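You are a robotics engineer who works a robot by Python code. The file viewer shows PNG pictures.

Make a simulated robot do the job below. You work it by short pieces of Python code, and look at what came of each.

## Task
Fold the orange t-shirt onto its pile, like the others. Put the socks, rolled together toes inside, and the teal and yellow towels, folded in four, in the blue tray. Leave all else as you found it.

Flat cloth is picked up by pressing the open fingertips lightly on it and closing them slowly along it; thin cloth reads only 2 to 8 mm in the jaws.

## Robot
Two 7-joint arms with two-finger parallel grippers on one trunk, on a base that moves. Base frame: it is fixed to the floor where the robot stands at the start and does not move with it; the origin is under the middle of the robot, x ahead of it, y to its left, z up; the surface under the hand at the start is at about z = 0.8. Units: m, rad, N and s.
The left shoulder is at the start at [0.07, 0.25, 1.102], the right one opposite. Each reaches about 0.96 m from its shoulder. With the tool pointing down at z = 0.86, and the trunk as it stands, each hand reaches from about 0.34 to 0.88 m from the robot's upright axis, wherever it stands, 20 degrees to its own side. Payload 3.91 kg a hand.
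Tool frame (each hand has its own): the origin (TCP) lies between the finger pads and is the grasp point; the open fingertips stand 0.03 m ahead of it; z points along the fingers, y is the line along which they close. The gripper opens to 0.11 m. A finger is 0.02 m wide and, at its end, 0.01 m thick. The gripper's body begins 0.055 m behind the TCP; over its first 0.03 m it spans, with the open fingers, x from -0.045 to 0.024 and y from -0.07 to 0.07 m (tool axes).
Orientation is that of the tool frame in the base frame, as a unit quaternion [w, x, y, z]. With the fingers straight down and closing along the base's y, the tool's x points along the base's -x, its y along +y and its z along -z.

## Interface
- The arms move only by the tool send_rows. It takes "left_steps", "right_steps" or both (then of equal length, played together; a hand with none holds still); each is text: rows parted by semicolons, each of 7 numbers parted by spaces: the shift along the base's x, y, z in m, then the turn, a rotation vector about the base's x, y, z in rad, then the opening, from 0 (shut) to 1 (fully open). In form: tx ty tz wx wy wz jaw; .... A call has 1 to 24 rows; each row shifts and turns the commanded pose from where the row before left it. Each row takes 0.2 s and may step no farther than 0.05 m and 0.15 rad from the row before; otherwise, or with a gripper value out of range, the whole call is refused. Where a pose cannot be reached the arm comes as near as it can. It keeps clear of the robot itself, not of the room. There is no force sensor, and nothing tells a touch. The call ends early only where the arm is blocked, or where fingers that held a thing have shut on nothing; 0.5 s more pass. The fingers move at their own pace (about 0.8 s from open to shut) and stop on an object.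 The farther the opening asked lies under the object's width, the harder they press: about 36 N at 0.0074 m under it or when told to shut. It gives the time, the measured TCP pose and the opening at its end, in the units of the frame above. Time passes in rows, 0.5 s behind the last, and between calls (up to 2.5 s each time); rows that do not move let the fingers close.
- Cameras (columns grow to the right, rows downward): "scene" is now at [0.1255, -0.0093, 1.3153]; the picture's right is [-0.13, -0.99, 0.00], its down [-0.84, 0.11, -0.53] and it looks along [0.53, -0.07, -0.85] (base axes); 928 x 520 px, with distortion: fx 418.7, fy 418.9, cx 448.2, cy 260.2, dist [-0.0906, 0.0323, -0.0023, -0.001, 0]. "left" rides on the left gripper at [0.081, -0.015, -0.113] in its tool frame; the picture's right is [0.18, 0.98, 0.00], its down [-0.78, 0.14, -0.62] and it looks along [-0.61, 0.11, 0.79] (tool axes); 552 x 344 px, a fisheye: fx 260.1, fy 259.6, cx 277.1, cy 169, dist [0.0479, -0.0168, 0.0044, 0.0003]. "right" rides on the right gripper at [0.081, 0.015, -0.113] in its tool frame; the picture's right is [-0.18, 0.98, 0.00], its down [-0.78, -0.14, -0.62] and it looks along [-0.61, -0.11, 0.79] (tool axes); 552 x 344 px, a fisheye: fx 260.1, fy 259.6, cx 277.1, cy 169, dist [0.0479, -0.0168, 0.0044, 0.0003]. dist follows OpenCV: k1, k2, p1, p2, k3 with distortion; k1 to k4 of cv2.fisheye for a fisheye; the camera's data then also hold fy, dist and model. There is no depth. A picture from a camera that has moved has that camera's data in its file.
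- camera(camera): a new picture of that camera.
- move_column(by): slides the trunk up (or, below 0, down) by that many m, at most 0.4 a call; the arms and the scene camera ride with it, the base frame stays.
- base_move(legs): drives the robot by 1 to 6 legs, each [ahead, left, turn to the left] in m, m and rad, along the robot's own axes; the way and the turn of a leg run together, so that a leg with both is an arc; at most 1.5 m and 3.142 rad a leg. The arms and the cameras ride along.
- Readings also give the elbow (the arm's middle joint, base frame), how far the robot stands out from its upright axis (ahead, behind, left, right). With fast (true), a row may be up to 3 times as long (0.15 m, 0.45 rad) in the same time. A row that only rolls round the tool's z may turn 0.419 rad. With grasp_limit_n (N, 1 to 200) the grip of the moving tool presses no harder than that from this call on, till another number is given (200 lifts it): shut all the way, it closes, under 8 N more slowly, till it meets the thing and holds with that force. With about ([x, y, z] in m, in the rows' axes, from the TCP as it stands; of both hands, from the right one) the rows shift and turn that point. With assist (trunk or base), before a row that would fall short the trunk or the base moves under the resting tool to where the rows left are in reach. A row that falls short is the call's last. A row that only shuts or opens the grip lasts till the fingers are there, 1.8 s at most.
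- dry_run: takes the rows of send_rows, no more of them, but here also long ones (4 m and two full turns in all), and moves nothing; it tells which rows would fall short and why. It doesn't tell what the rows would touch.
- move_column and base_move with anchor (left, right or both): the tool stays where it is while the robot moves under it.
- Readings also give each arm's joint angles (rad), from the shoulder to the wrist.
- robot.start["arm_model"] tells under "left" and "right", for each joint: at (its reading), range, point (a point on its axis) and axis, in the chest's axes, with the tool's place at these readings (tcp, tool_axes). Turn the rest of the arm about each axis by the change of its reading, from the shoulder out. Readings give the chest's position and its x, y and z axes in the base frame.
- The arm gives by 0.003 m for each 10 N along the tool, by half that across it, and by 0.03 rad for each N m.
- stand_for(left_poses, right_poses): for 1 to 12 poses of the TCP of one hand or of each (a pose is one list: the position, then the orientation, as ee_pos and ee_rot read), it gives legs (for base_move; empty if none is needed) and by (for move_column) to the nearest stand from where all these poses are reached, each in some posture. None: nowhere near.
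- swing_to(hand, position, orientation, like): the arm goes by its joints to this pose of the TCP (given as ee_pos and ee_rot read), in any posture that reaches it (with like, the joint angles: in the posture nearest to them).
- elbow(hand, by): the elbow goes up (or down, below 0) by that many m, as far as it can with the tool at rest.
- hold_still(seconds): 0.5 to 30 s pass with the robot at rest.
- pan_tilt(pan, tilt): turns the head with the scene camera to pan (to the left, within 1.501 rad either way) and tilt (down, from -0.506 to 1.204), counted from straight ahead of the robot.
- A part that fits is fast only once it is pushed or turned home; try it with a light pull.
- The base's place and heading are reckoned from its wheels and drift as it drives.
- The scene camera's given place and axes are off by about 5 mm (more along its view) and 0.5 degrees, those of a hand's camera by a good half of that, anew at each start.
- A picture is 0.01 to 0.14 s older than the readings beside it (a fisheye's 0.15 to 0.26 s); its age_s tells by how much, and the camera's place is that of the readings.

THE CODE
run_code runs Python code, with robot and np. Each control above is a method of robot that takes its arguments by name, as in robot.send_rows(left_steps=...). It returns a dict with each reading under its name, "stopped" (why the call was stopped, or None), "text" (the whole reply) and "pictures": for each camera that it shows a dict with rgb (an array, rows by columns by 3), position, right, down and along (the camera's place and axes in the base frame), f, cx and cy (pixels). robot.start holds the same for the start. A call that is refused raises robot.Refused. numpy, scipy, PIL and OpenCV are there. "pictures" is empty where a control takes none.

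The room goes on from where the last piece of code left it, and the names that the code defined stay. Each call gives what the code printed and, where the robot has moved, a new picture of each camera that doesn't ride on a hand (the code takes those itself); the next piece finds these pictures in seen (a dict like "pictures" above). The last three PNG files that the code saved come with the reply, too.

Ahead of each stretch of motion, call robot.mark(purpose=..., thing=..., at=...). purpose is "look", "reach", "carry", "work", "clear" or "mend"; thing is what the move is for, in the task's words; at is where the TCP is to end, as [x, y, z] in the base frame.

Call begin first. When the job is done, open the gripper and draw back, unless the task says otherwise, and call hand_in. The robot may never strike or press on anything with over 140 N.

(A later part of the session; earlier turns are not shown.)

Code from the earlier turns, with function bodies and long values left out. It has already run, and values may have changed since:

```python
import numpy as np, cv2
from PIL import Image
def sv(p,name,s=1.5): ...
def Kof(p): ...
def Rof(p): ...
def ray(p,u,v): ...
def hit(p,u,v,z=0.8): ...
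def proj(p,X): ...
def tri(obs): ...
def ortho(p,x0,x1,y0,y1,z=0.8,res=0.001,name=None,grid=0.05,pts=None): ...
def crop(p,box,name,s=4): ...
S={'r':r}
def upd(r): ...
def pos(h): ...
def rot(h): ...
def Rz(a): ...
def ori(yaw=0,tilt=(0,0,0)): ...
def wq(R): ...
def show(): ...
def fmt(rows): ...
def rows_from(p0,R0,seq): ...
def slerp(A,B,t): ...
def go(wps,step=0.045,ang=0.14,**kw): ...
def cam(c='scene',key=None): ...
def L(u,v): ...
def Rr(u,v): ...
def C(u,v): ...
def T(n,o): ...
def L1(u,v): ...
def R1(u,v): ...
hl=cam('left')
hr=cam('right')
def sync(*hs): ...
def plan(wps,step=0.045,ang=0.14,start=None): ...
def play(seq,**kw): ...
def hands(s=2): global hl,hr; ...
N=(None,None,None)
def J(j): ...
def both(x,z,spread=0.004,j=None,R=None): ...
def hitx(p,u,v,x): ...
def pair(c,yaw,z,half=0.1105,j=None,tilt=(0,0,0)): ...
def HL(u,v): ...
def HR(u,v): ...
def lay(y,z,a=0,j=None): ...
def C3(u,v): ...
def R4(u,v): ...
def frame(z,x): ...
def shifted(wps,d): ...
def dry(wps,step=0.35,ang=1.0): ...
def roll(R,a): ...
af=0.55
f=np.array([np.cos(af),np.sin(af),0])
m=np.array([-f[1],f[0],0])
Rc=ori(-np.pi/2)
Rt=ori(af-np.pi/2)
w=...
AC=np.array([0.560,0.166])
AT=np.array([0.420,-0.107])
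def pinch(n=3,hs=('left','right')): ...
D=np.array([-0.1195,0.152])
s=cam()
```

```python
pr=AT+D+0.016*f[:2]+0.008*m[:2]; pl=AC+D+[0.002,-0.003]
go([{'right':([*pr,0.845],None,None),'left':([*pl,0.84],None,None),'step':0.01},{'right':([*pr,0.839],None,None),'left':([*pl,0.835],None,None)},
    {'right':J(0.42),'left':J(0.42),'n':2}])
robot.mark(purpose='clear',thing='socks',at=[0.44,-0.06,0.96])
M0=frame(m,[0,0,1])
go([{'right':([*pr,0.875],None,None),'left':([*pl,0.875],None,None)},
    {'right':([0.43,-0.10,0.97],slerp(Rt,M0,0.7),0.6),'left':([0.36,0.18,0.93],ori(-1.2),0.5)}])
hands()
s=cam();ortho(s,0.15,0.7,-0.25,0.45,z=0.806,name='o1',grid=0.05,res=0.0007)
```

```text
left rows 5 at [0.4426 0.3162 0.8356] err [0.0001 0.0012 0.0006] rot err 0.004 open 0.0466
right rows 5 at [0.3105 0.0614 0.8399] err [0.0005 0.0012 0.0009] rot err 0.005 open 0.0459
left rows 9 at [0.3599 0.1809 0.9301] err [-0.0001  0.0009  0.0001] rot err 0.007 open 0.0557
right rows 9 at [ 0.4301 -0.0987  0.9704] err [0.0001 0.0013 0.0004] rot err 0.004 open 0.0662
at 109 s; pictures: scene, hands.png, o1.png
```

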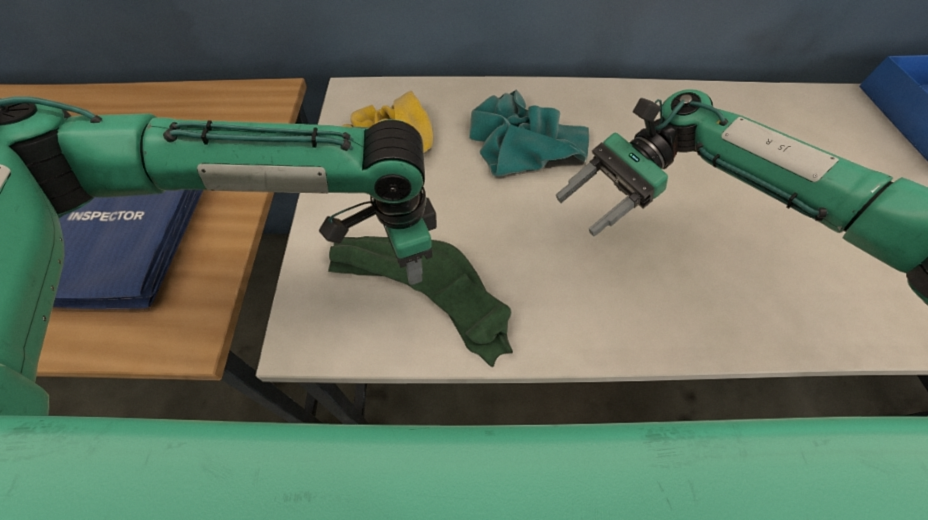

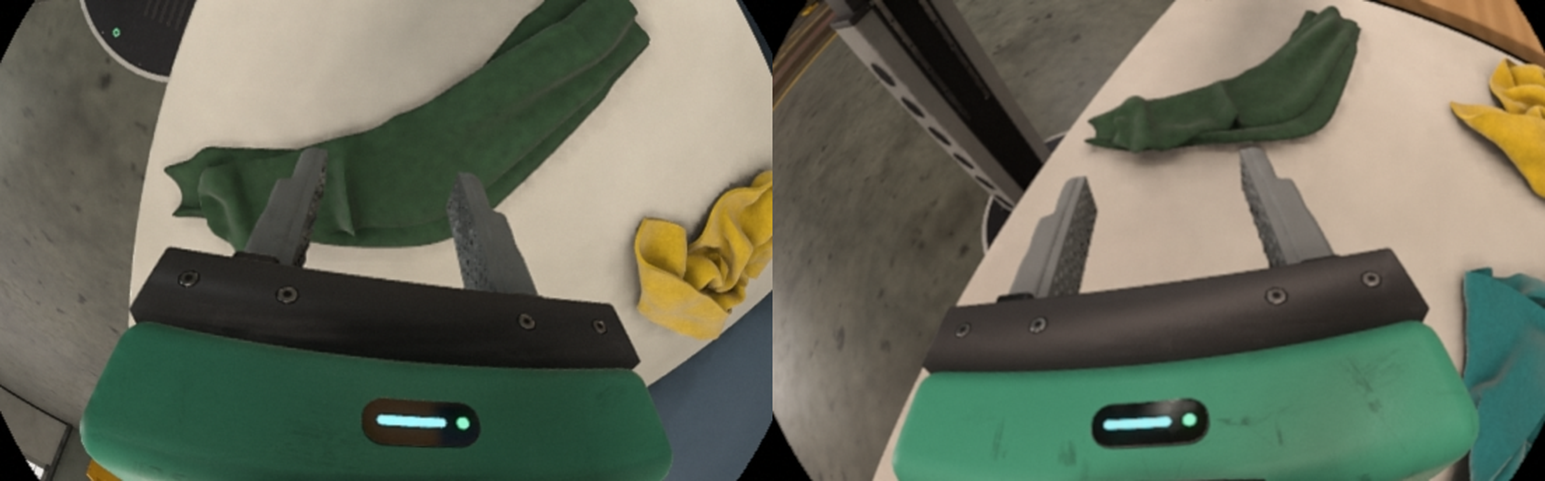

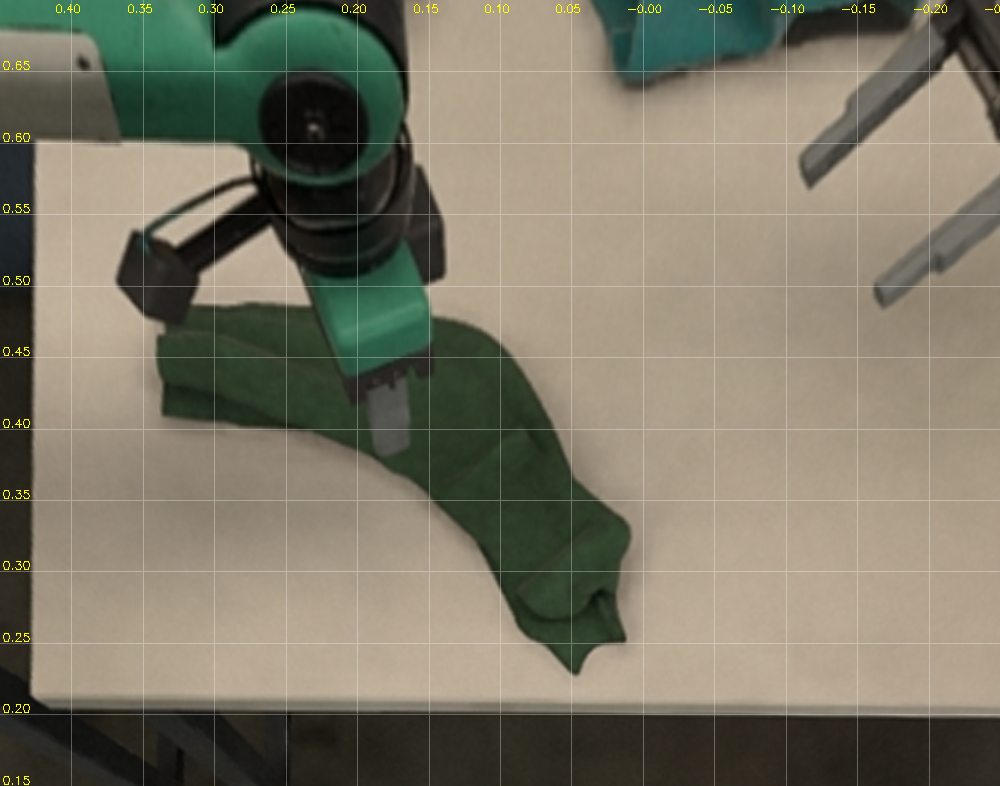

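```python
af=0.48; f=np.array([np.cos(af),np.sin(af),0]); m=np.array([-f[1],f[0],0])
Rt=ori(af-np.pi/2);M0=frame(m,[0,0,1])
TP=np.array([0.284,0.062])
robot.mark(purpose='reach',thing='socks',at=[*TP,0.834])
go([{'left':([*TP,0.885],Rt,0.6),'right':([0.46,-0.05,0.965],M0,0.6)}])
hands()
ortho(hl,0.18,0.52,-0.1,0.25,z=0.808,name='o1',grid=0.05,res=0.0005,pts=[TP,TP+0.033*f[:2],TP-0.033*f[:2]])
show()
```

```text
left rows 4 at [0.2838 0.0629 0.8853] err [-0.0002  0.0009  0.0003] rot err 0.002 open 0.0666
right rows 4 at [ 0.4596 -0.05    0.9653] err [-0.0004  0.      0.0003] rot err 0.004 open 0.0662
left [0.2838 0.0629 0.8853] z [-0.002  0.001 -1.   ] y [ 0.886  0.463 -0.001] open 0.0666 q [1.271, 0.199, -1.747, 1.92, 1.21, -1.457, 0.688] elb [0.3361, 0.4269, 1.1258]
right [ 0.4596 -0.05    0.9653] z [-0.461  0.887  0.004] y [ 0.887  0.461 -0.002] open 0.0662 q [0.97, 0.686, -1.278, 1.204, -0.391, 1.557, -1.829] elb [0.221, -0.3699, 1.0702]
base [-0.1127, 0.1202, -0.008] chest [-0.1084, 0.1197, 1.2463] t 111.1 stopped None
at 111 s; pictures: scene, hands.png, o1.png
```

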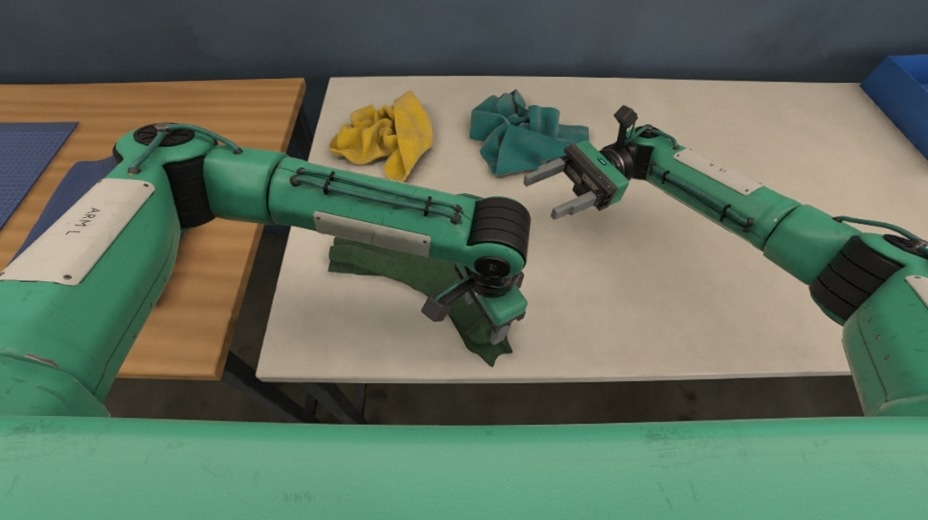

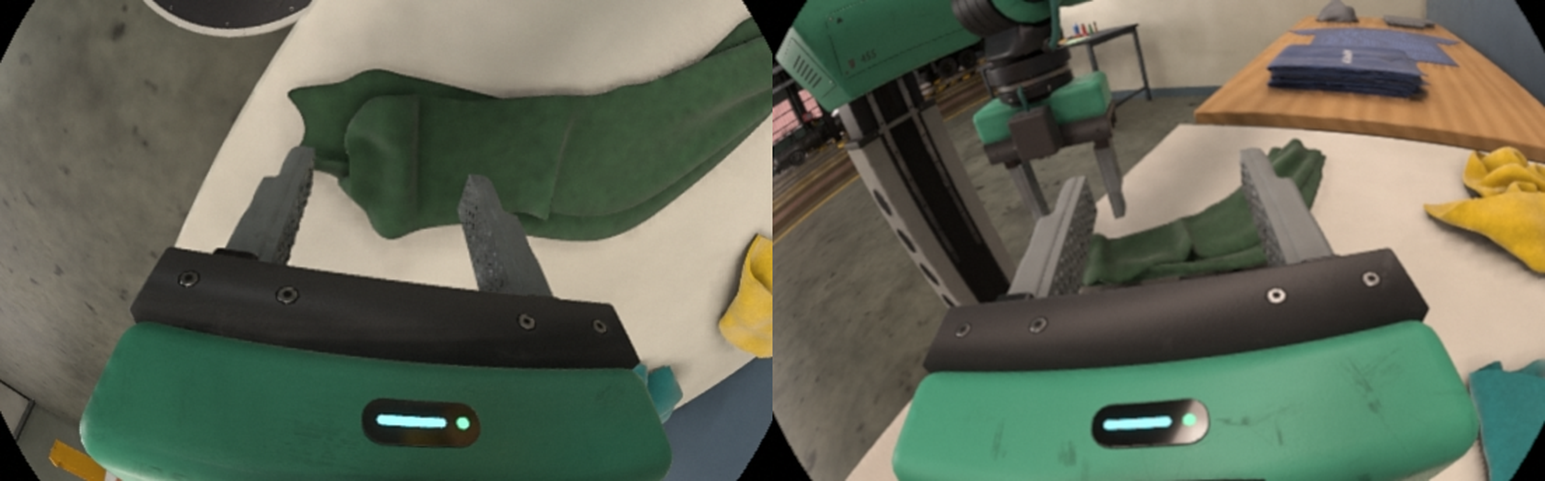

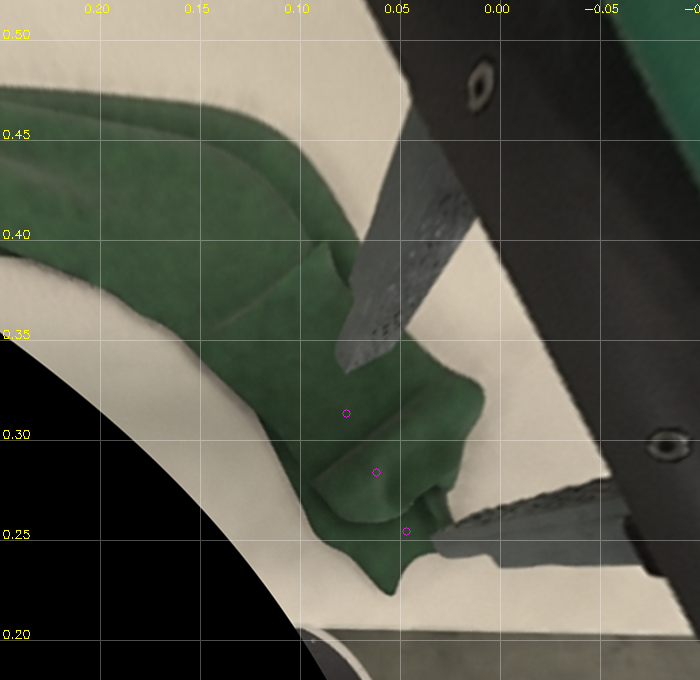

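```python
go([{'left':([*TP,0.845],None,None)},{'left':([*TP,0.829],None,None),'step':0.008}])
pinch(3,('left',))
HP=np.r_[TP+0.06*f[:2],0.955]
robot.mark(purpose='work',thing='socks',at=list(HP))
go([{'left':([*TP,0.86],None,None),'right':N,'step':0.02},{'left':(HP,None,None),'right':(np.r_[HP[:2],0.905]-0.10*m,None,0.55)}],step=0.03)
hands()
s=cam();crop(s,(330,150,650,390),'c1',3.5)
```

```text
left rows 3 at [0.2841 0.0629 0.8332] err [0.0001 0.0009 0.0042] rot err 0.009 open 0.0666
left rows 3 at [0.2846 0.0631 0.8334] err [0.0006 0.0011 0.0044] rot err 0.007 open 0.0077
left rows 6 at [0.3374 0.0905 0.9561] err [0.0002 0.0008 0.0011] rot err 0.004 open 0.0074
right rows 6 at [0.3831 0.0018 0.9063] err [-0.0003  0.0008  0.0013] rot err 0.007 open 0.0603
at 120 s; pictures: scene, hands.png, c1.png
```

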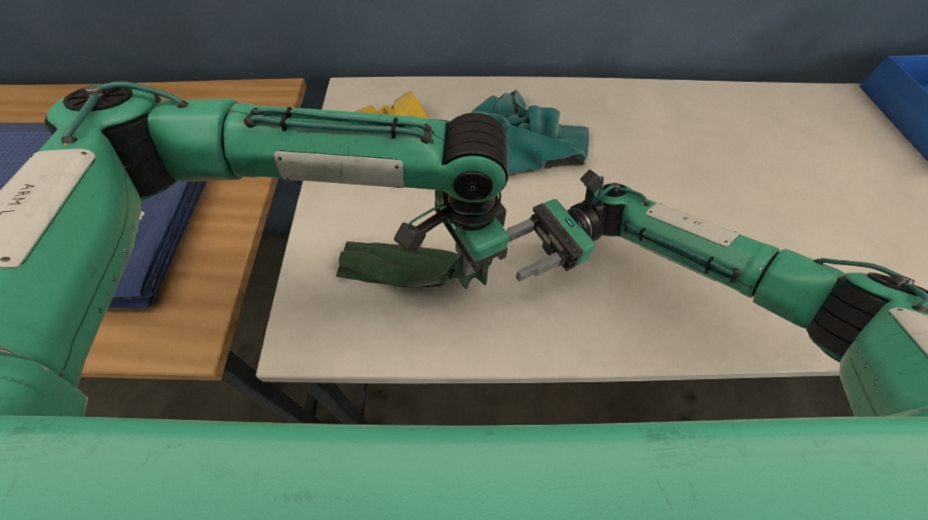

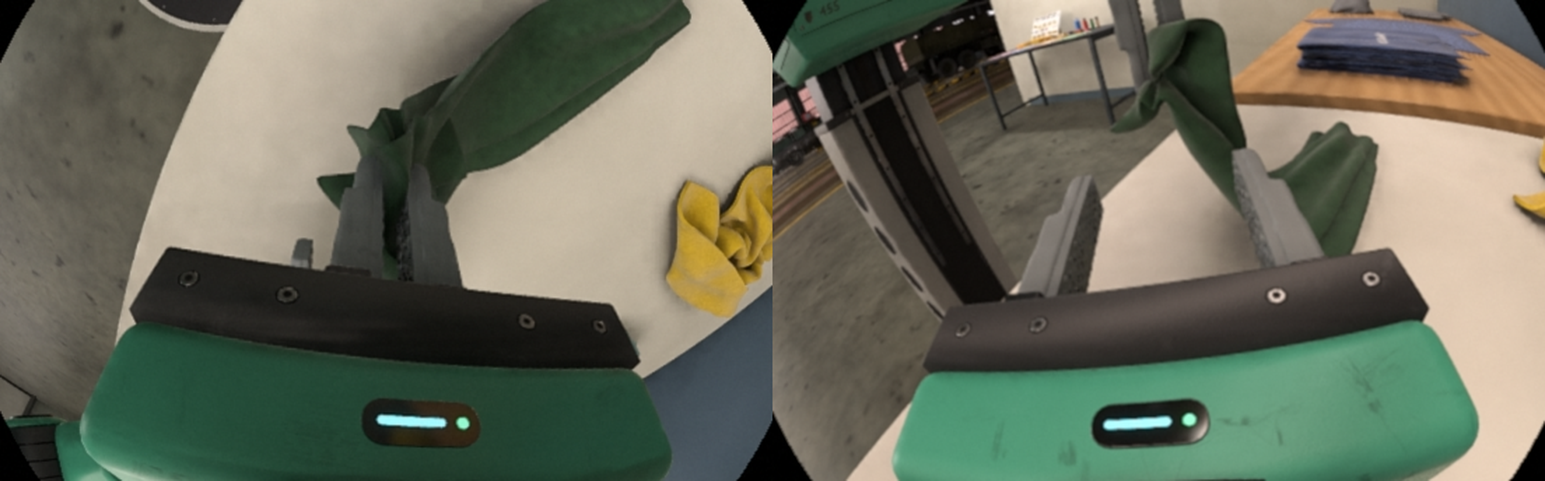

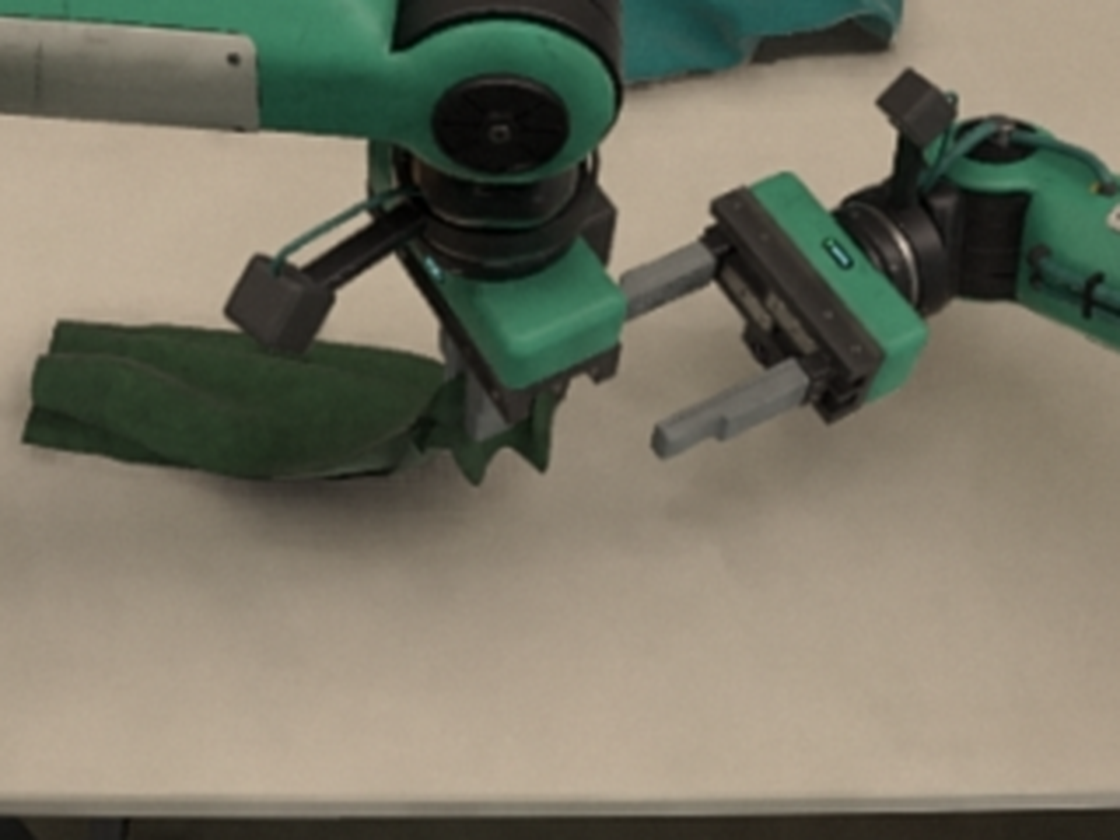

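```python
def overlay(p,pts,box,name,s=4):
    im=np.array(Image.fromarray(p['rgb']).crop(box).resize((int((box[2]-box[0])*s),int((box[3]-box[1])*s)),Image.LANCZOS))
    im=np.clip((im/255.)**0.75*255,0,255).astype(np.uint8)
    if len(pts):
      for i,(u,v) in enumerate(proj(p,np.array(pts))):
        c=(int((u+0.5-box[0])*s),int((v+0.5-box[1])*s)); cv2.circle(im,c,4,(255,0,255),-1)
    Image.fromarray(im).save(name+'.png')
pts=[np.r_[HP[:2],0.905]+a*f+b*m for a in(-0.03,0,0.03) for b in(-0.04,0,0.04)]
overlay(hr,pts,(190,0,450,200),'c1',5)
overlay(hl,pts,(190,30,450,230),'c2',5)
```

```text
at 120 s; pictures: c1.png, c2.png
```

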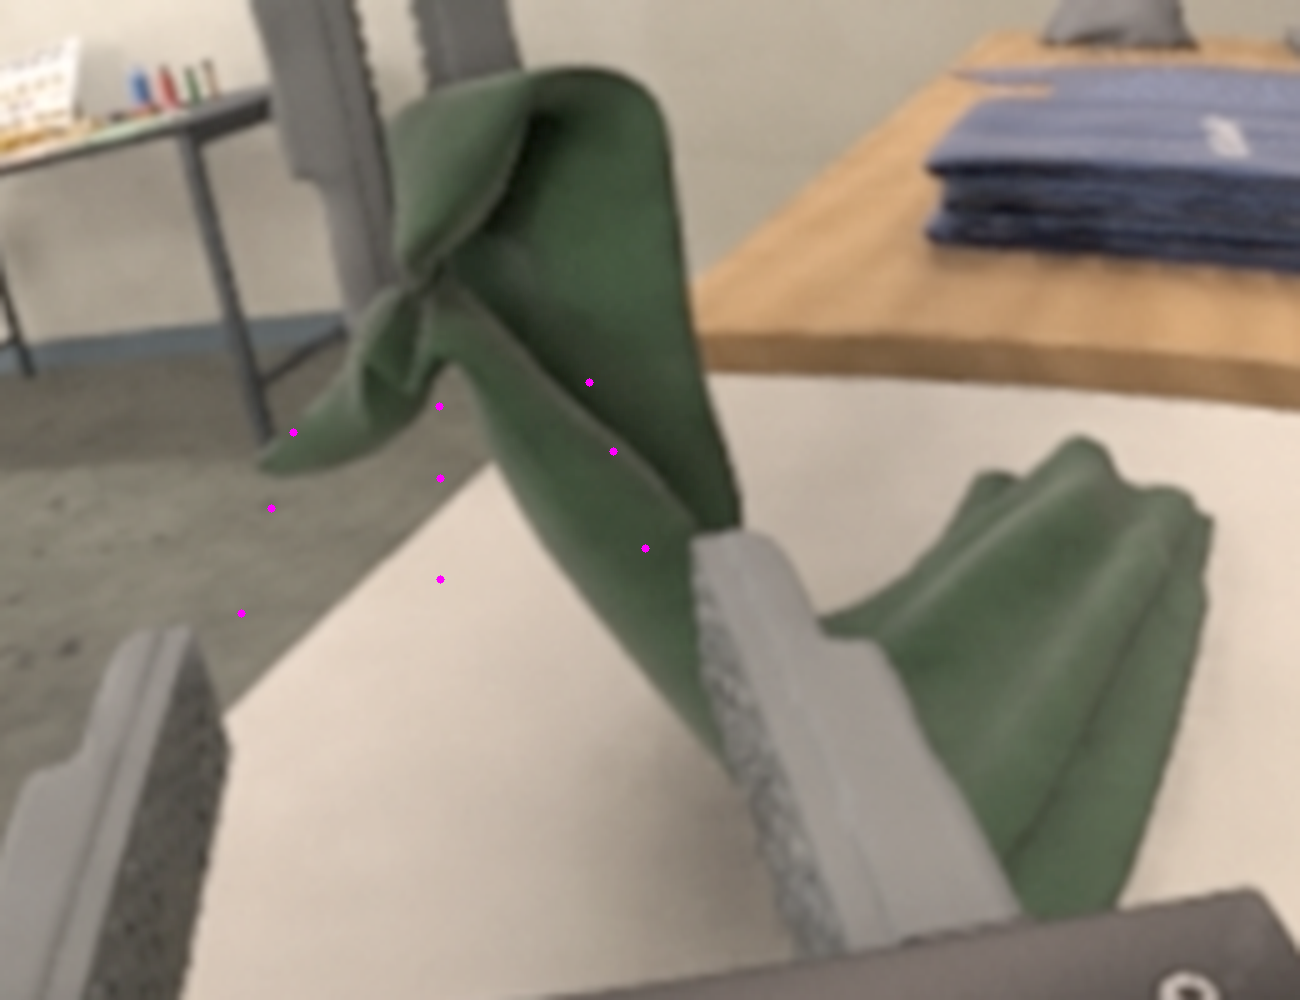

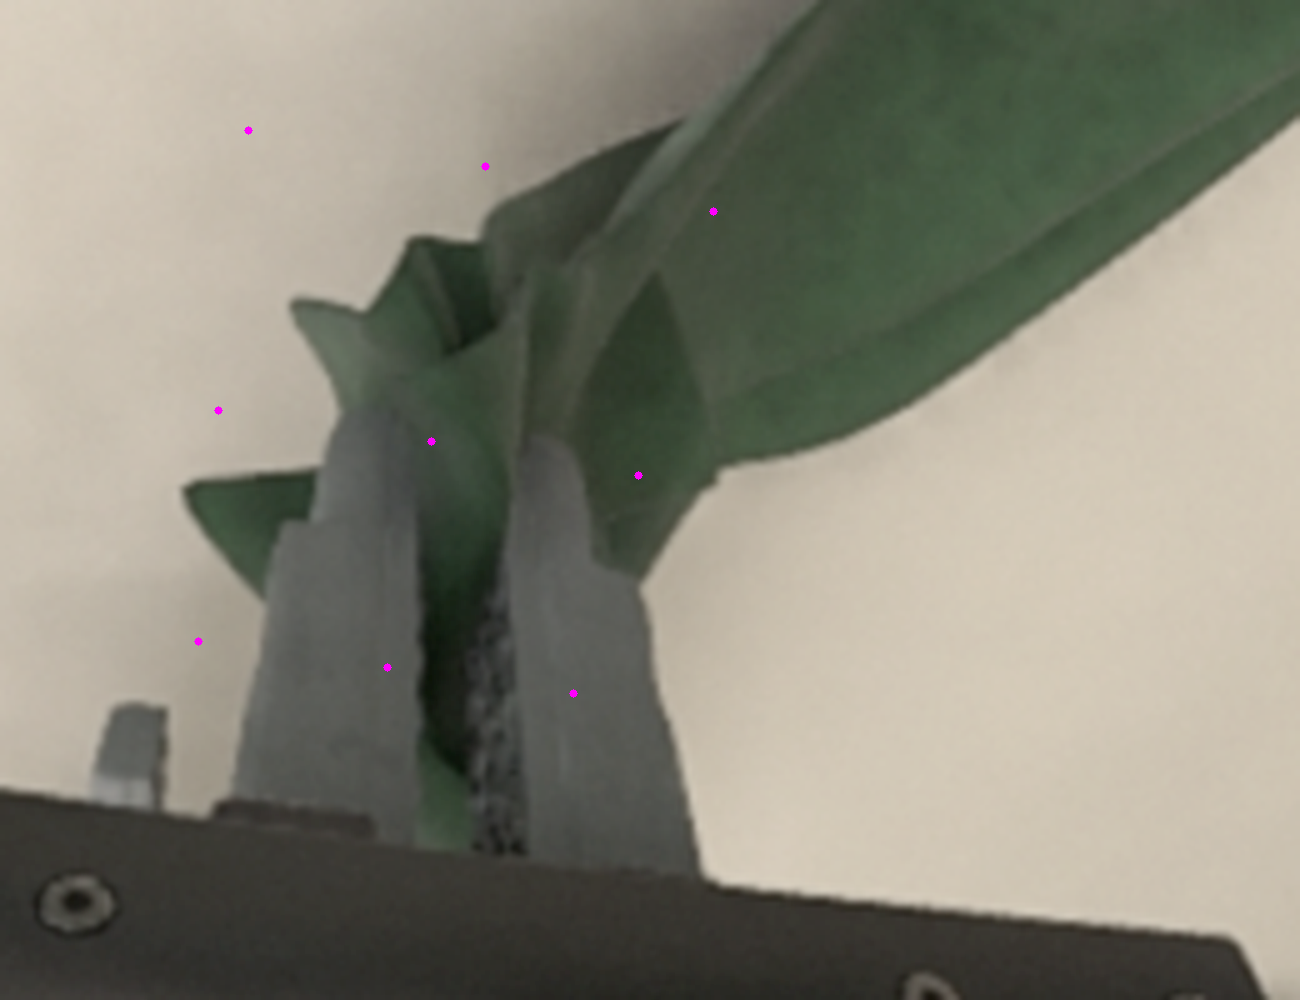

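```python
MP=np.r_[HP[:2],0.907]+0.005*f+0.010*m
w=[{'right':(MP-0.085*m,None,0.92),'n':2},{'right':(MP,None,None),'step':0.025}]
dry(w)
robot.mark(purpose='reach',thing='socks',at=list(MP))
if go(w):
    hands(); crop(hr,(130,0,450,220),'c1',4)
```

```text
6 rows: every row is in reach
right rows 6 at [0.3369 0.1017 0.9081] err [-0.0001  0.0008  0.0011] rot err 0.008 open 0.1014
at 122 s; pictures: scene, hands.png, c1.png
```

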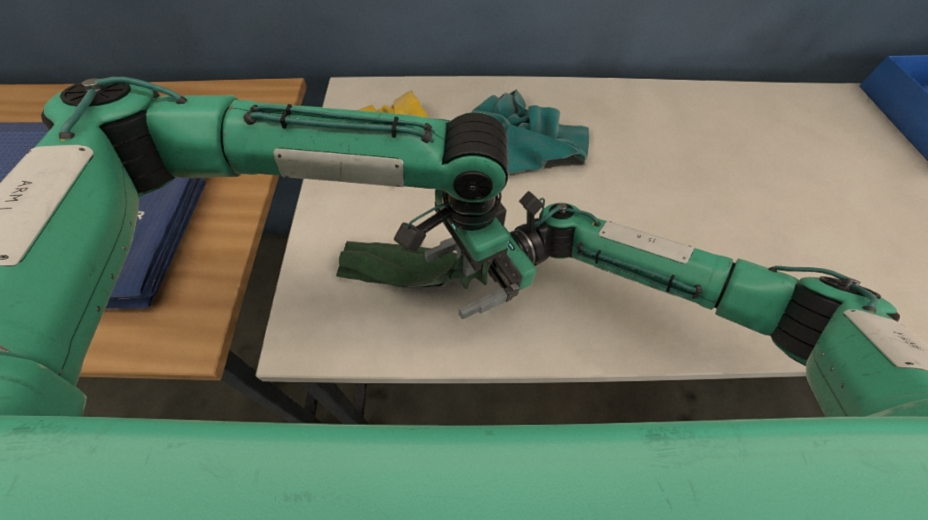

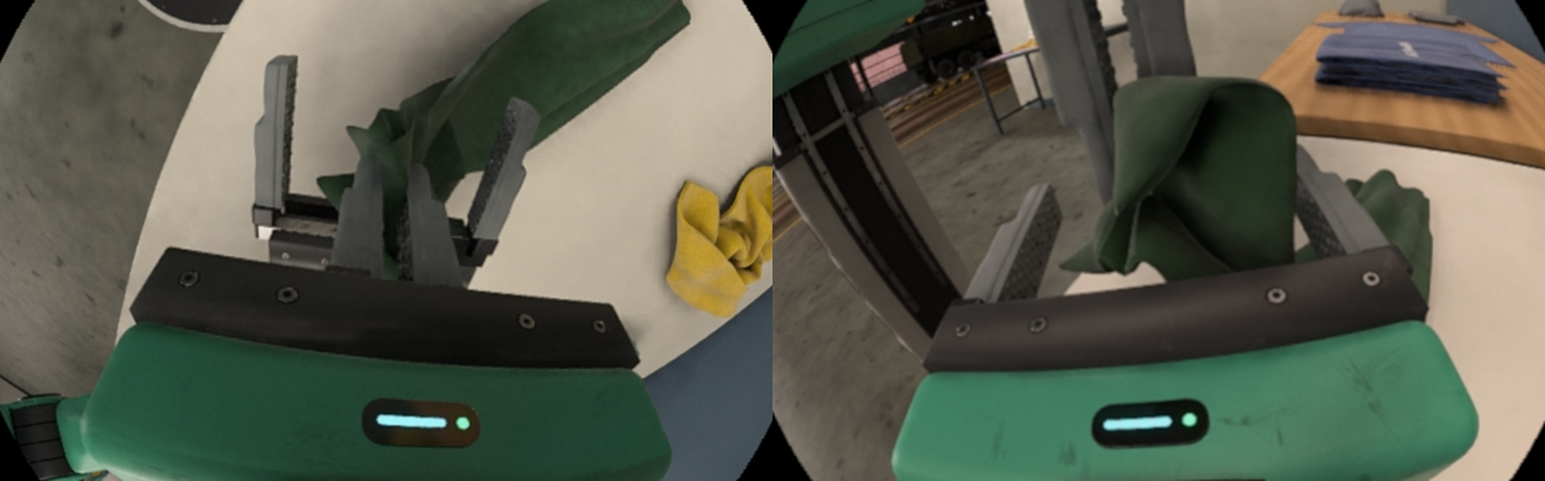

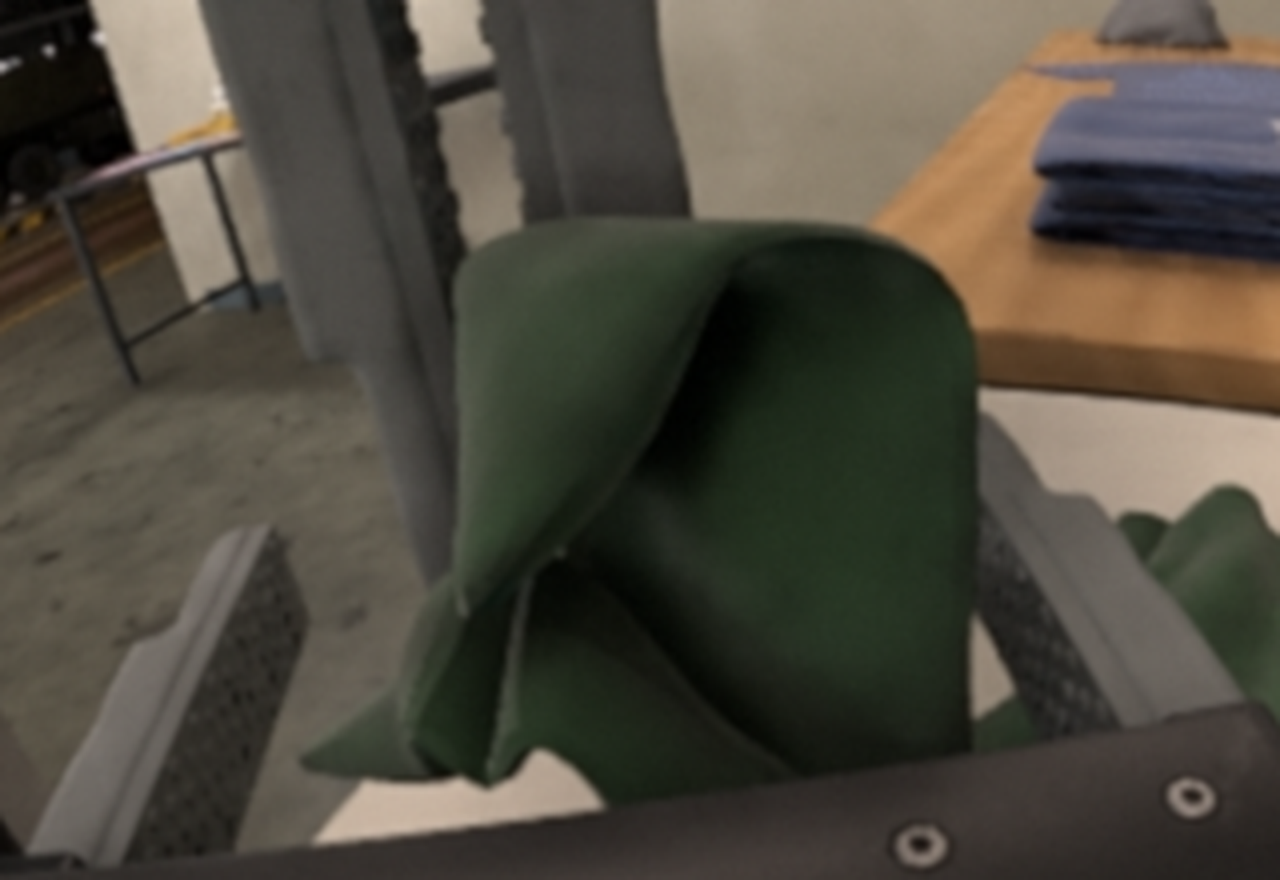

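```python
s=cam()
print([np.round(hit(s,*a,0.808),3) for a in [(346,242),(337,276),(339,258)]])
go([{'right':J(0),'n':2}])
robot.mark(purpose='reach',thing='socks',at=[0.435,0.29,0.834])
go([{'left':J(0.3),'right':N},{'left':(HP+[0,0,0.045]+0.01*m,None,0.3)},{'left':([0.40,0.22,0.975],ori(-0.35),0.5)},{'left':([0.433,0.287,0.89],ori(-0.03),0.5)}])
hands()
ortho(hl,0.3,0.6,0.05,0.42,z=0.808,name='o1',grid=0.05,res=0.0005,pts=[(0.433,0.287)])
s=cam();crop(s,(330,150,650,390),'c1',3.5)
```

```text
[array([0.473, 0.31 , 0.808]), array([0.397, 0.318, 0.808]), array([0.436, 0.319, 0.808])]
right rows 2 at [0.3368 0.1018 0.9081] err [-0.0002  0.0009  0.0011] rot err 0.001 open 0.0067
left rows 12 at [0.4321 0.2887 0.8902] err [-0.0009  0.0017  0.0002] rot err 0.000 open 0.0554
right rows 12 at [0.3369 0.1014 0.9076] err [-0.0001  0.0005  0.0006] rot err 0.002 open 0.0067
at 133 s; pictures: scene, hands.png, o1.png, c1.png
```

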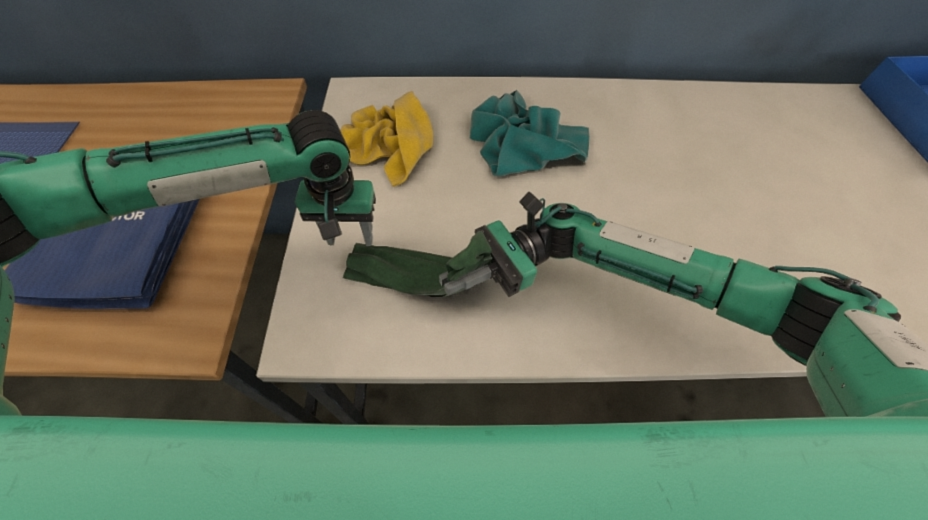

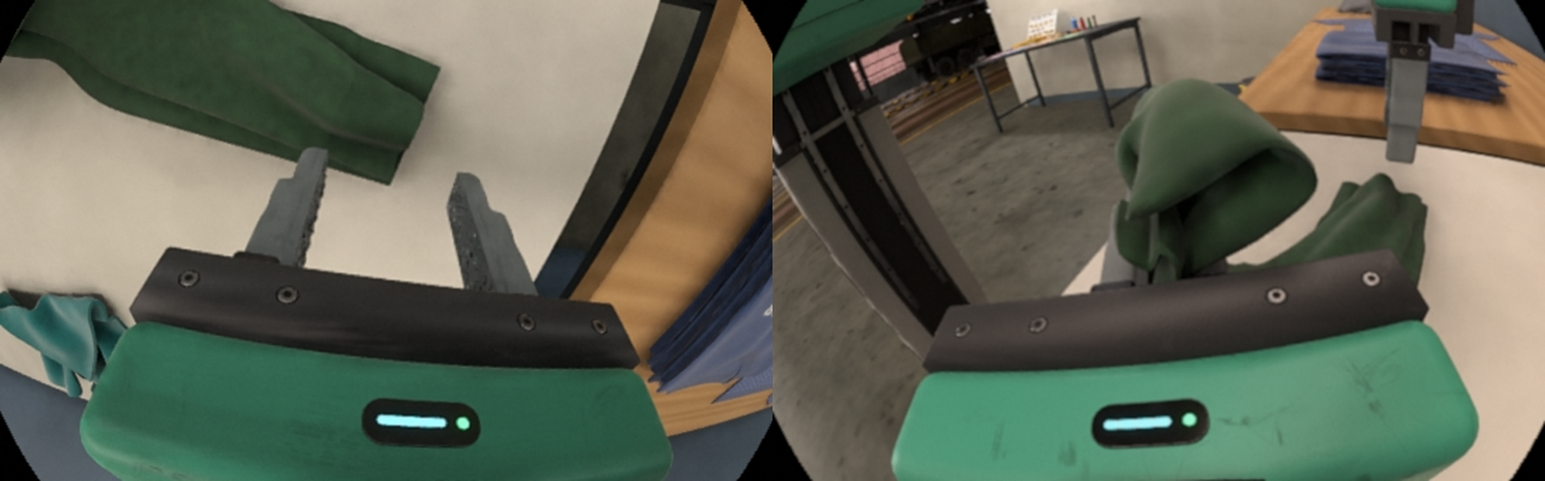

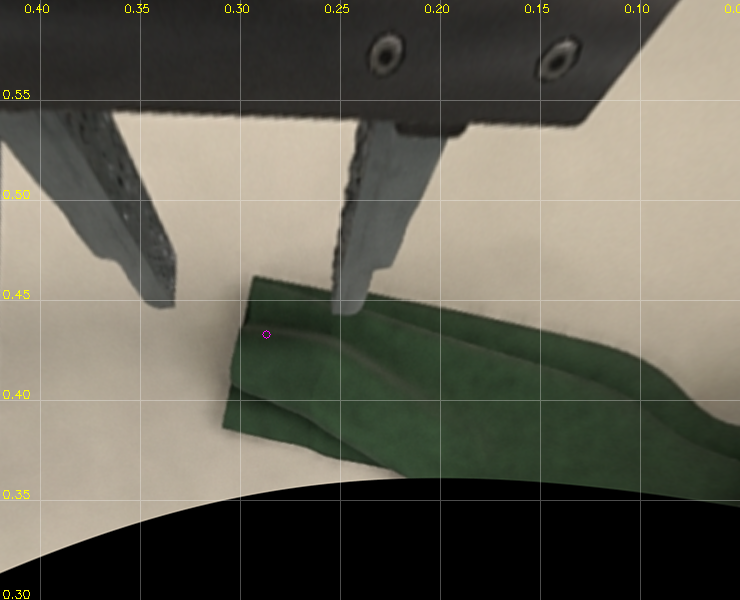

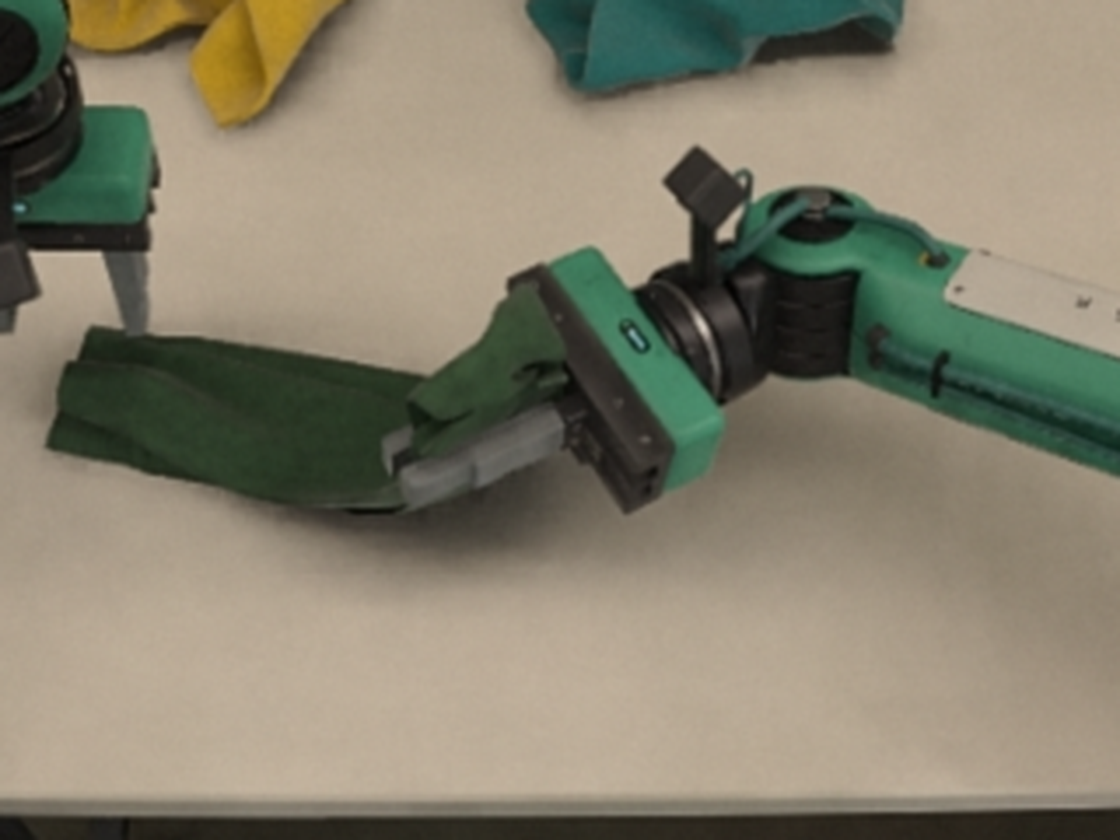

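```python
CP=np.array([0.416,0.266])
go([{'left':([*CP,0.846],ori(-0.22),0.46)},{'left':([*CP,0.829],None,None),'step':0.008}])
pinch(3,('left',))
print(S['r']['left_opening'])
MP2=MP+[0,0,0.035]; Cc=MP2-0.015*m; Z=np.array([0,0,1.])
def tip(a,b,c): return Cc+a*f+b*m+(c+0.03)*Z
w=[{'left':([*(CP+[0.005,-0.008]),0.86],None,None),'right':N,'step':0.02},
   {'left':(tip(0.165,0.06,-0.085),ori(-0.8),None),'right':(MP+[0,0,0.015],None,None)},
   {'left':(tip(0.165,0.02,-0.01),Rt,None),'right':(MP2,None,None)},
   {'left':(tip(0.125,0.012,0.095),Rt,None)},
   {'left':(tip(0.03,0.01,0.155),Rt,None)}]
dry(w)
hands()
```

```text
left rows 5 at [0.4158 0.2669 0.8341] err [-0.0002  0.0009  0.0051] rot err 0.005 open 0.0494
left rows 3 at [0.4166 0.2668 0.8341] err [0.0006 0.0008 0.0051] rot err 0.006 open 0.0072
0.0072
6 rows: every row is in reach
at 143 s; pictures: scene, hands.png
```

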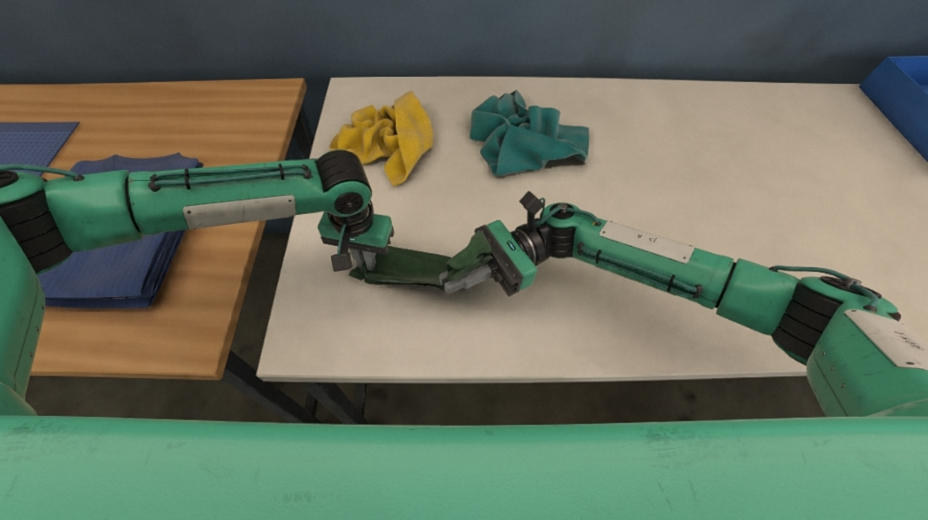

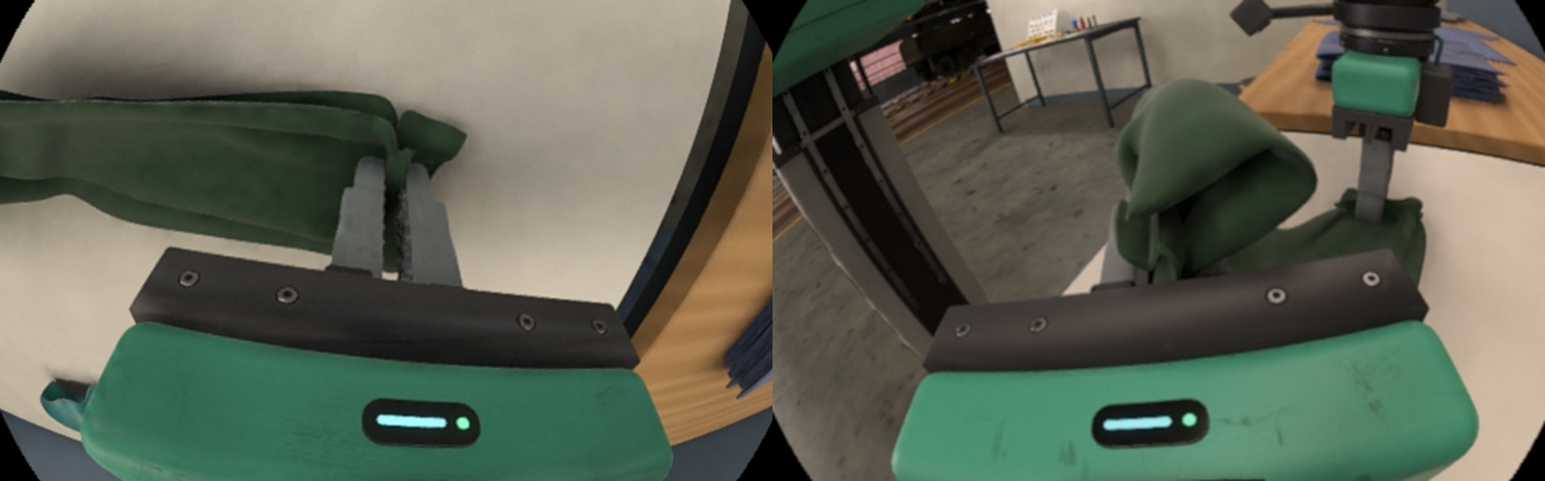

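```python
robot.mark(purpose='work',thing='socks',at=list(tip(0.03,0.01,0.155)))
go(w,step=0.03)
hands();show()
s=cam();crop(s,(330,100,650,340),'c1',3.5)
```

```text
left rows 18 at [0.3658 0.1112 1.1273] err [-0.0002  0.0009  0.0003] rot err 0.009 open 0.0045
right rows 18 at [0.3368 0.1012 0.9432] err [-0.0002  0.0003  0.0012] rot err 0.002 open 0.0067
left [0.3658 0.1112 1.1273] z [ 0.001  0.009 -1.   ] y [0.886 0.463 0.005] open 0.0045 q [1.649, 0.332, -1.475, 1.892, 1.674, -1.67, 0.489] elb [0.343, 0.4789, 1.2829]
right [0.3368 0.1012 0.9432] z [-0.462  0.887  0.   ] y [ 0.887  0.462 -0.002] open 0.0067 q [0.831, 0.637, -1.342, 1.616, -0.497, 1.098, -1.796] elb [0.202, -0.3532, 1.03]
base [-0.1127, 0.1202, -0.008] chest [-0.1085, 0.1205, 1.251] t 148.1 stopped None
at 149 s; pictures: scene, hands.png, c1.png
```

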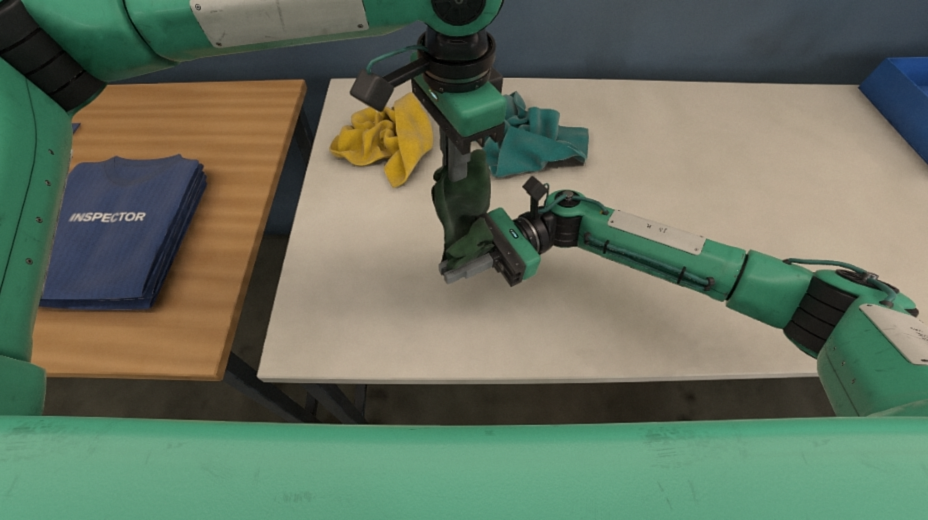

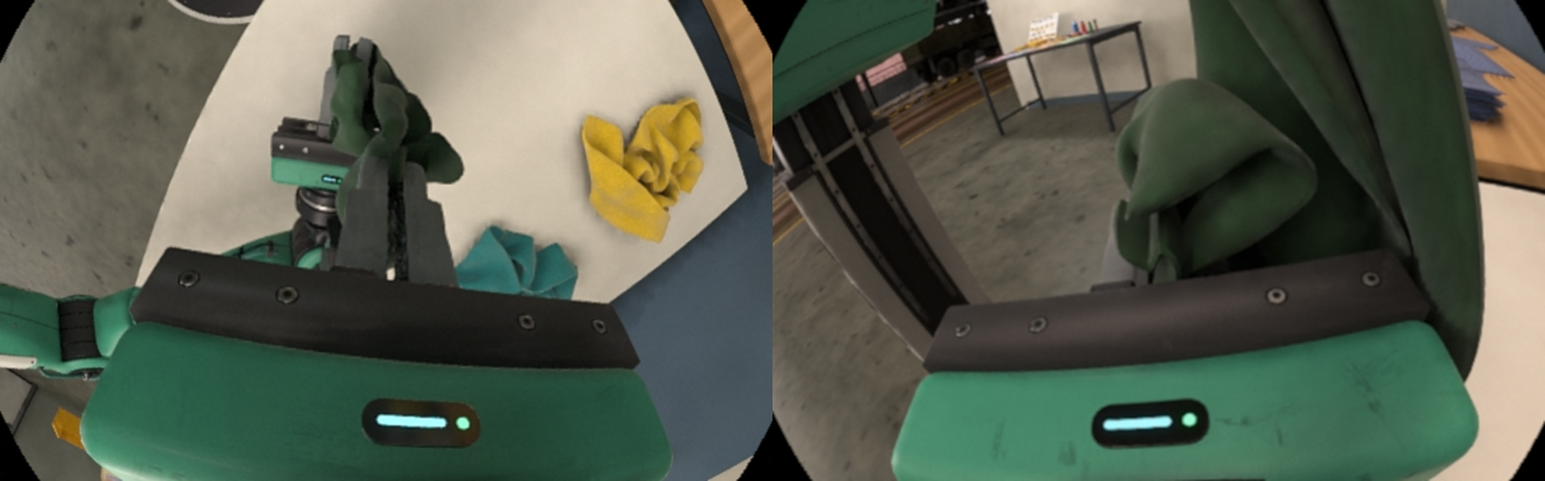

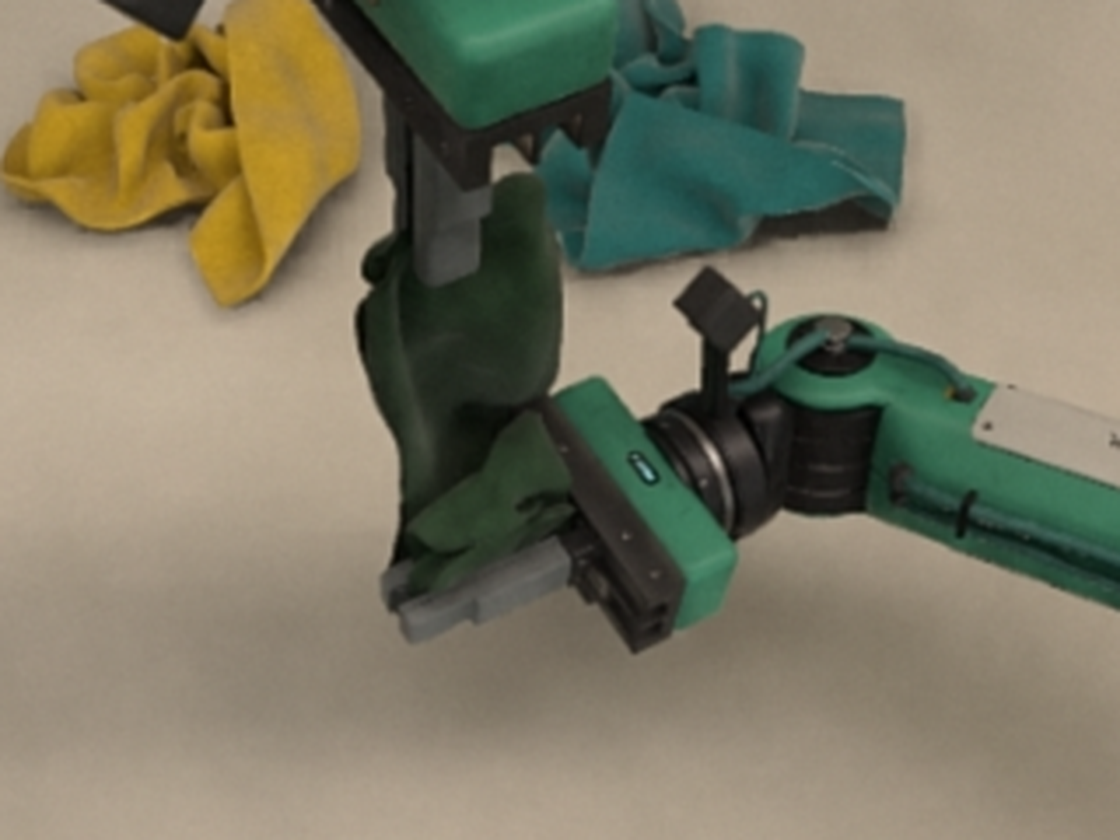

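```python
overlay(hl,[],(180,10,380,190),'c1',6)
overlay(s,[],(410,130,550,300),'c2',6)
overlay(hr,[],(220,0,552,280),'c3',3.5)
dry([{'right':(None,roll(M0,a),None)} for a in (1,2,3,4,4.6,4.8,5.0,5.2,5.4,5.6)])
```

```text
10 rows: every row is in reach
at 151 s; pictures: scene, c1.png, c2.png, c3.png
```

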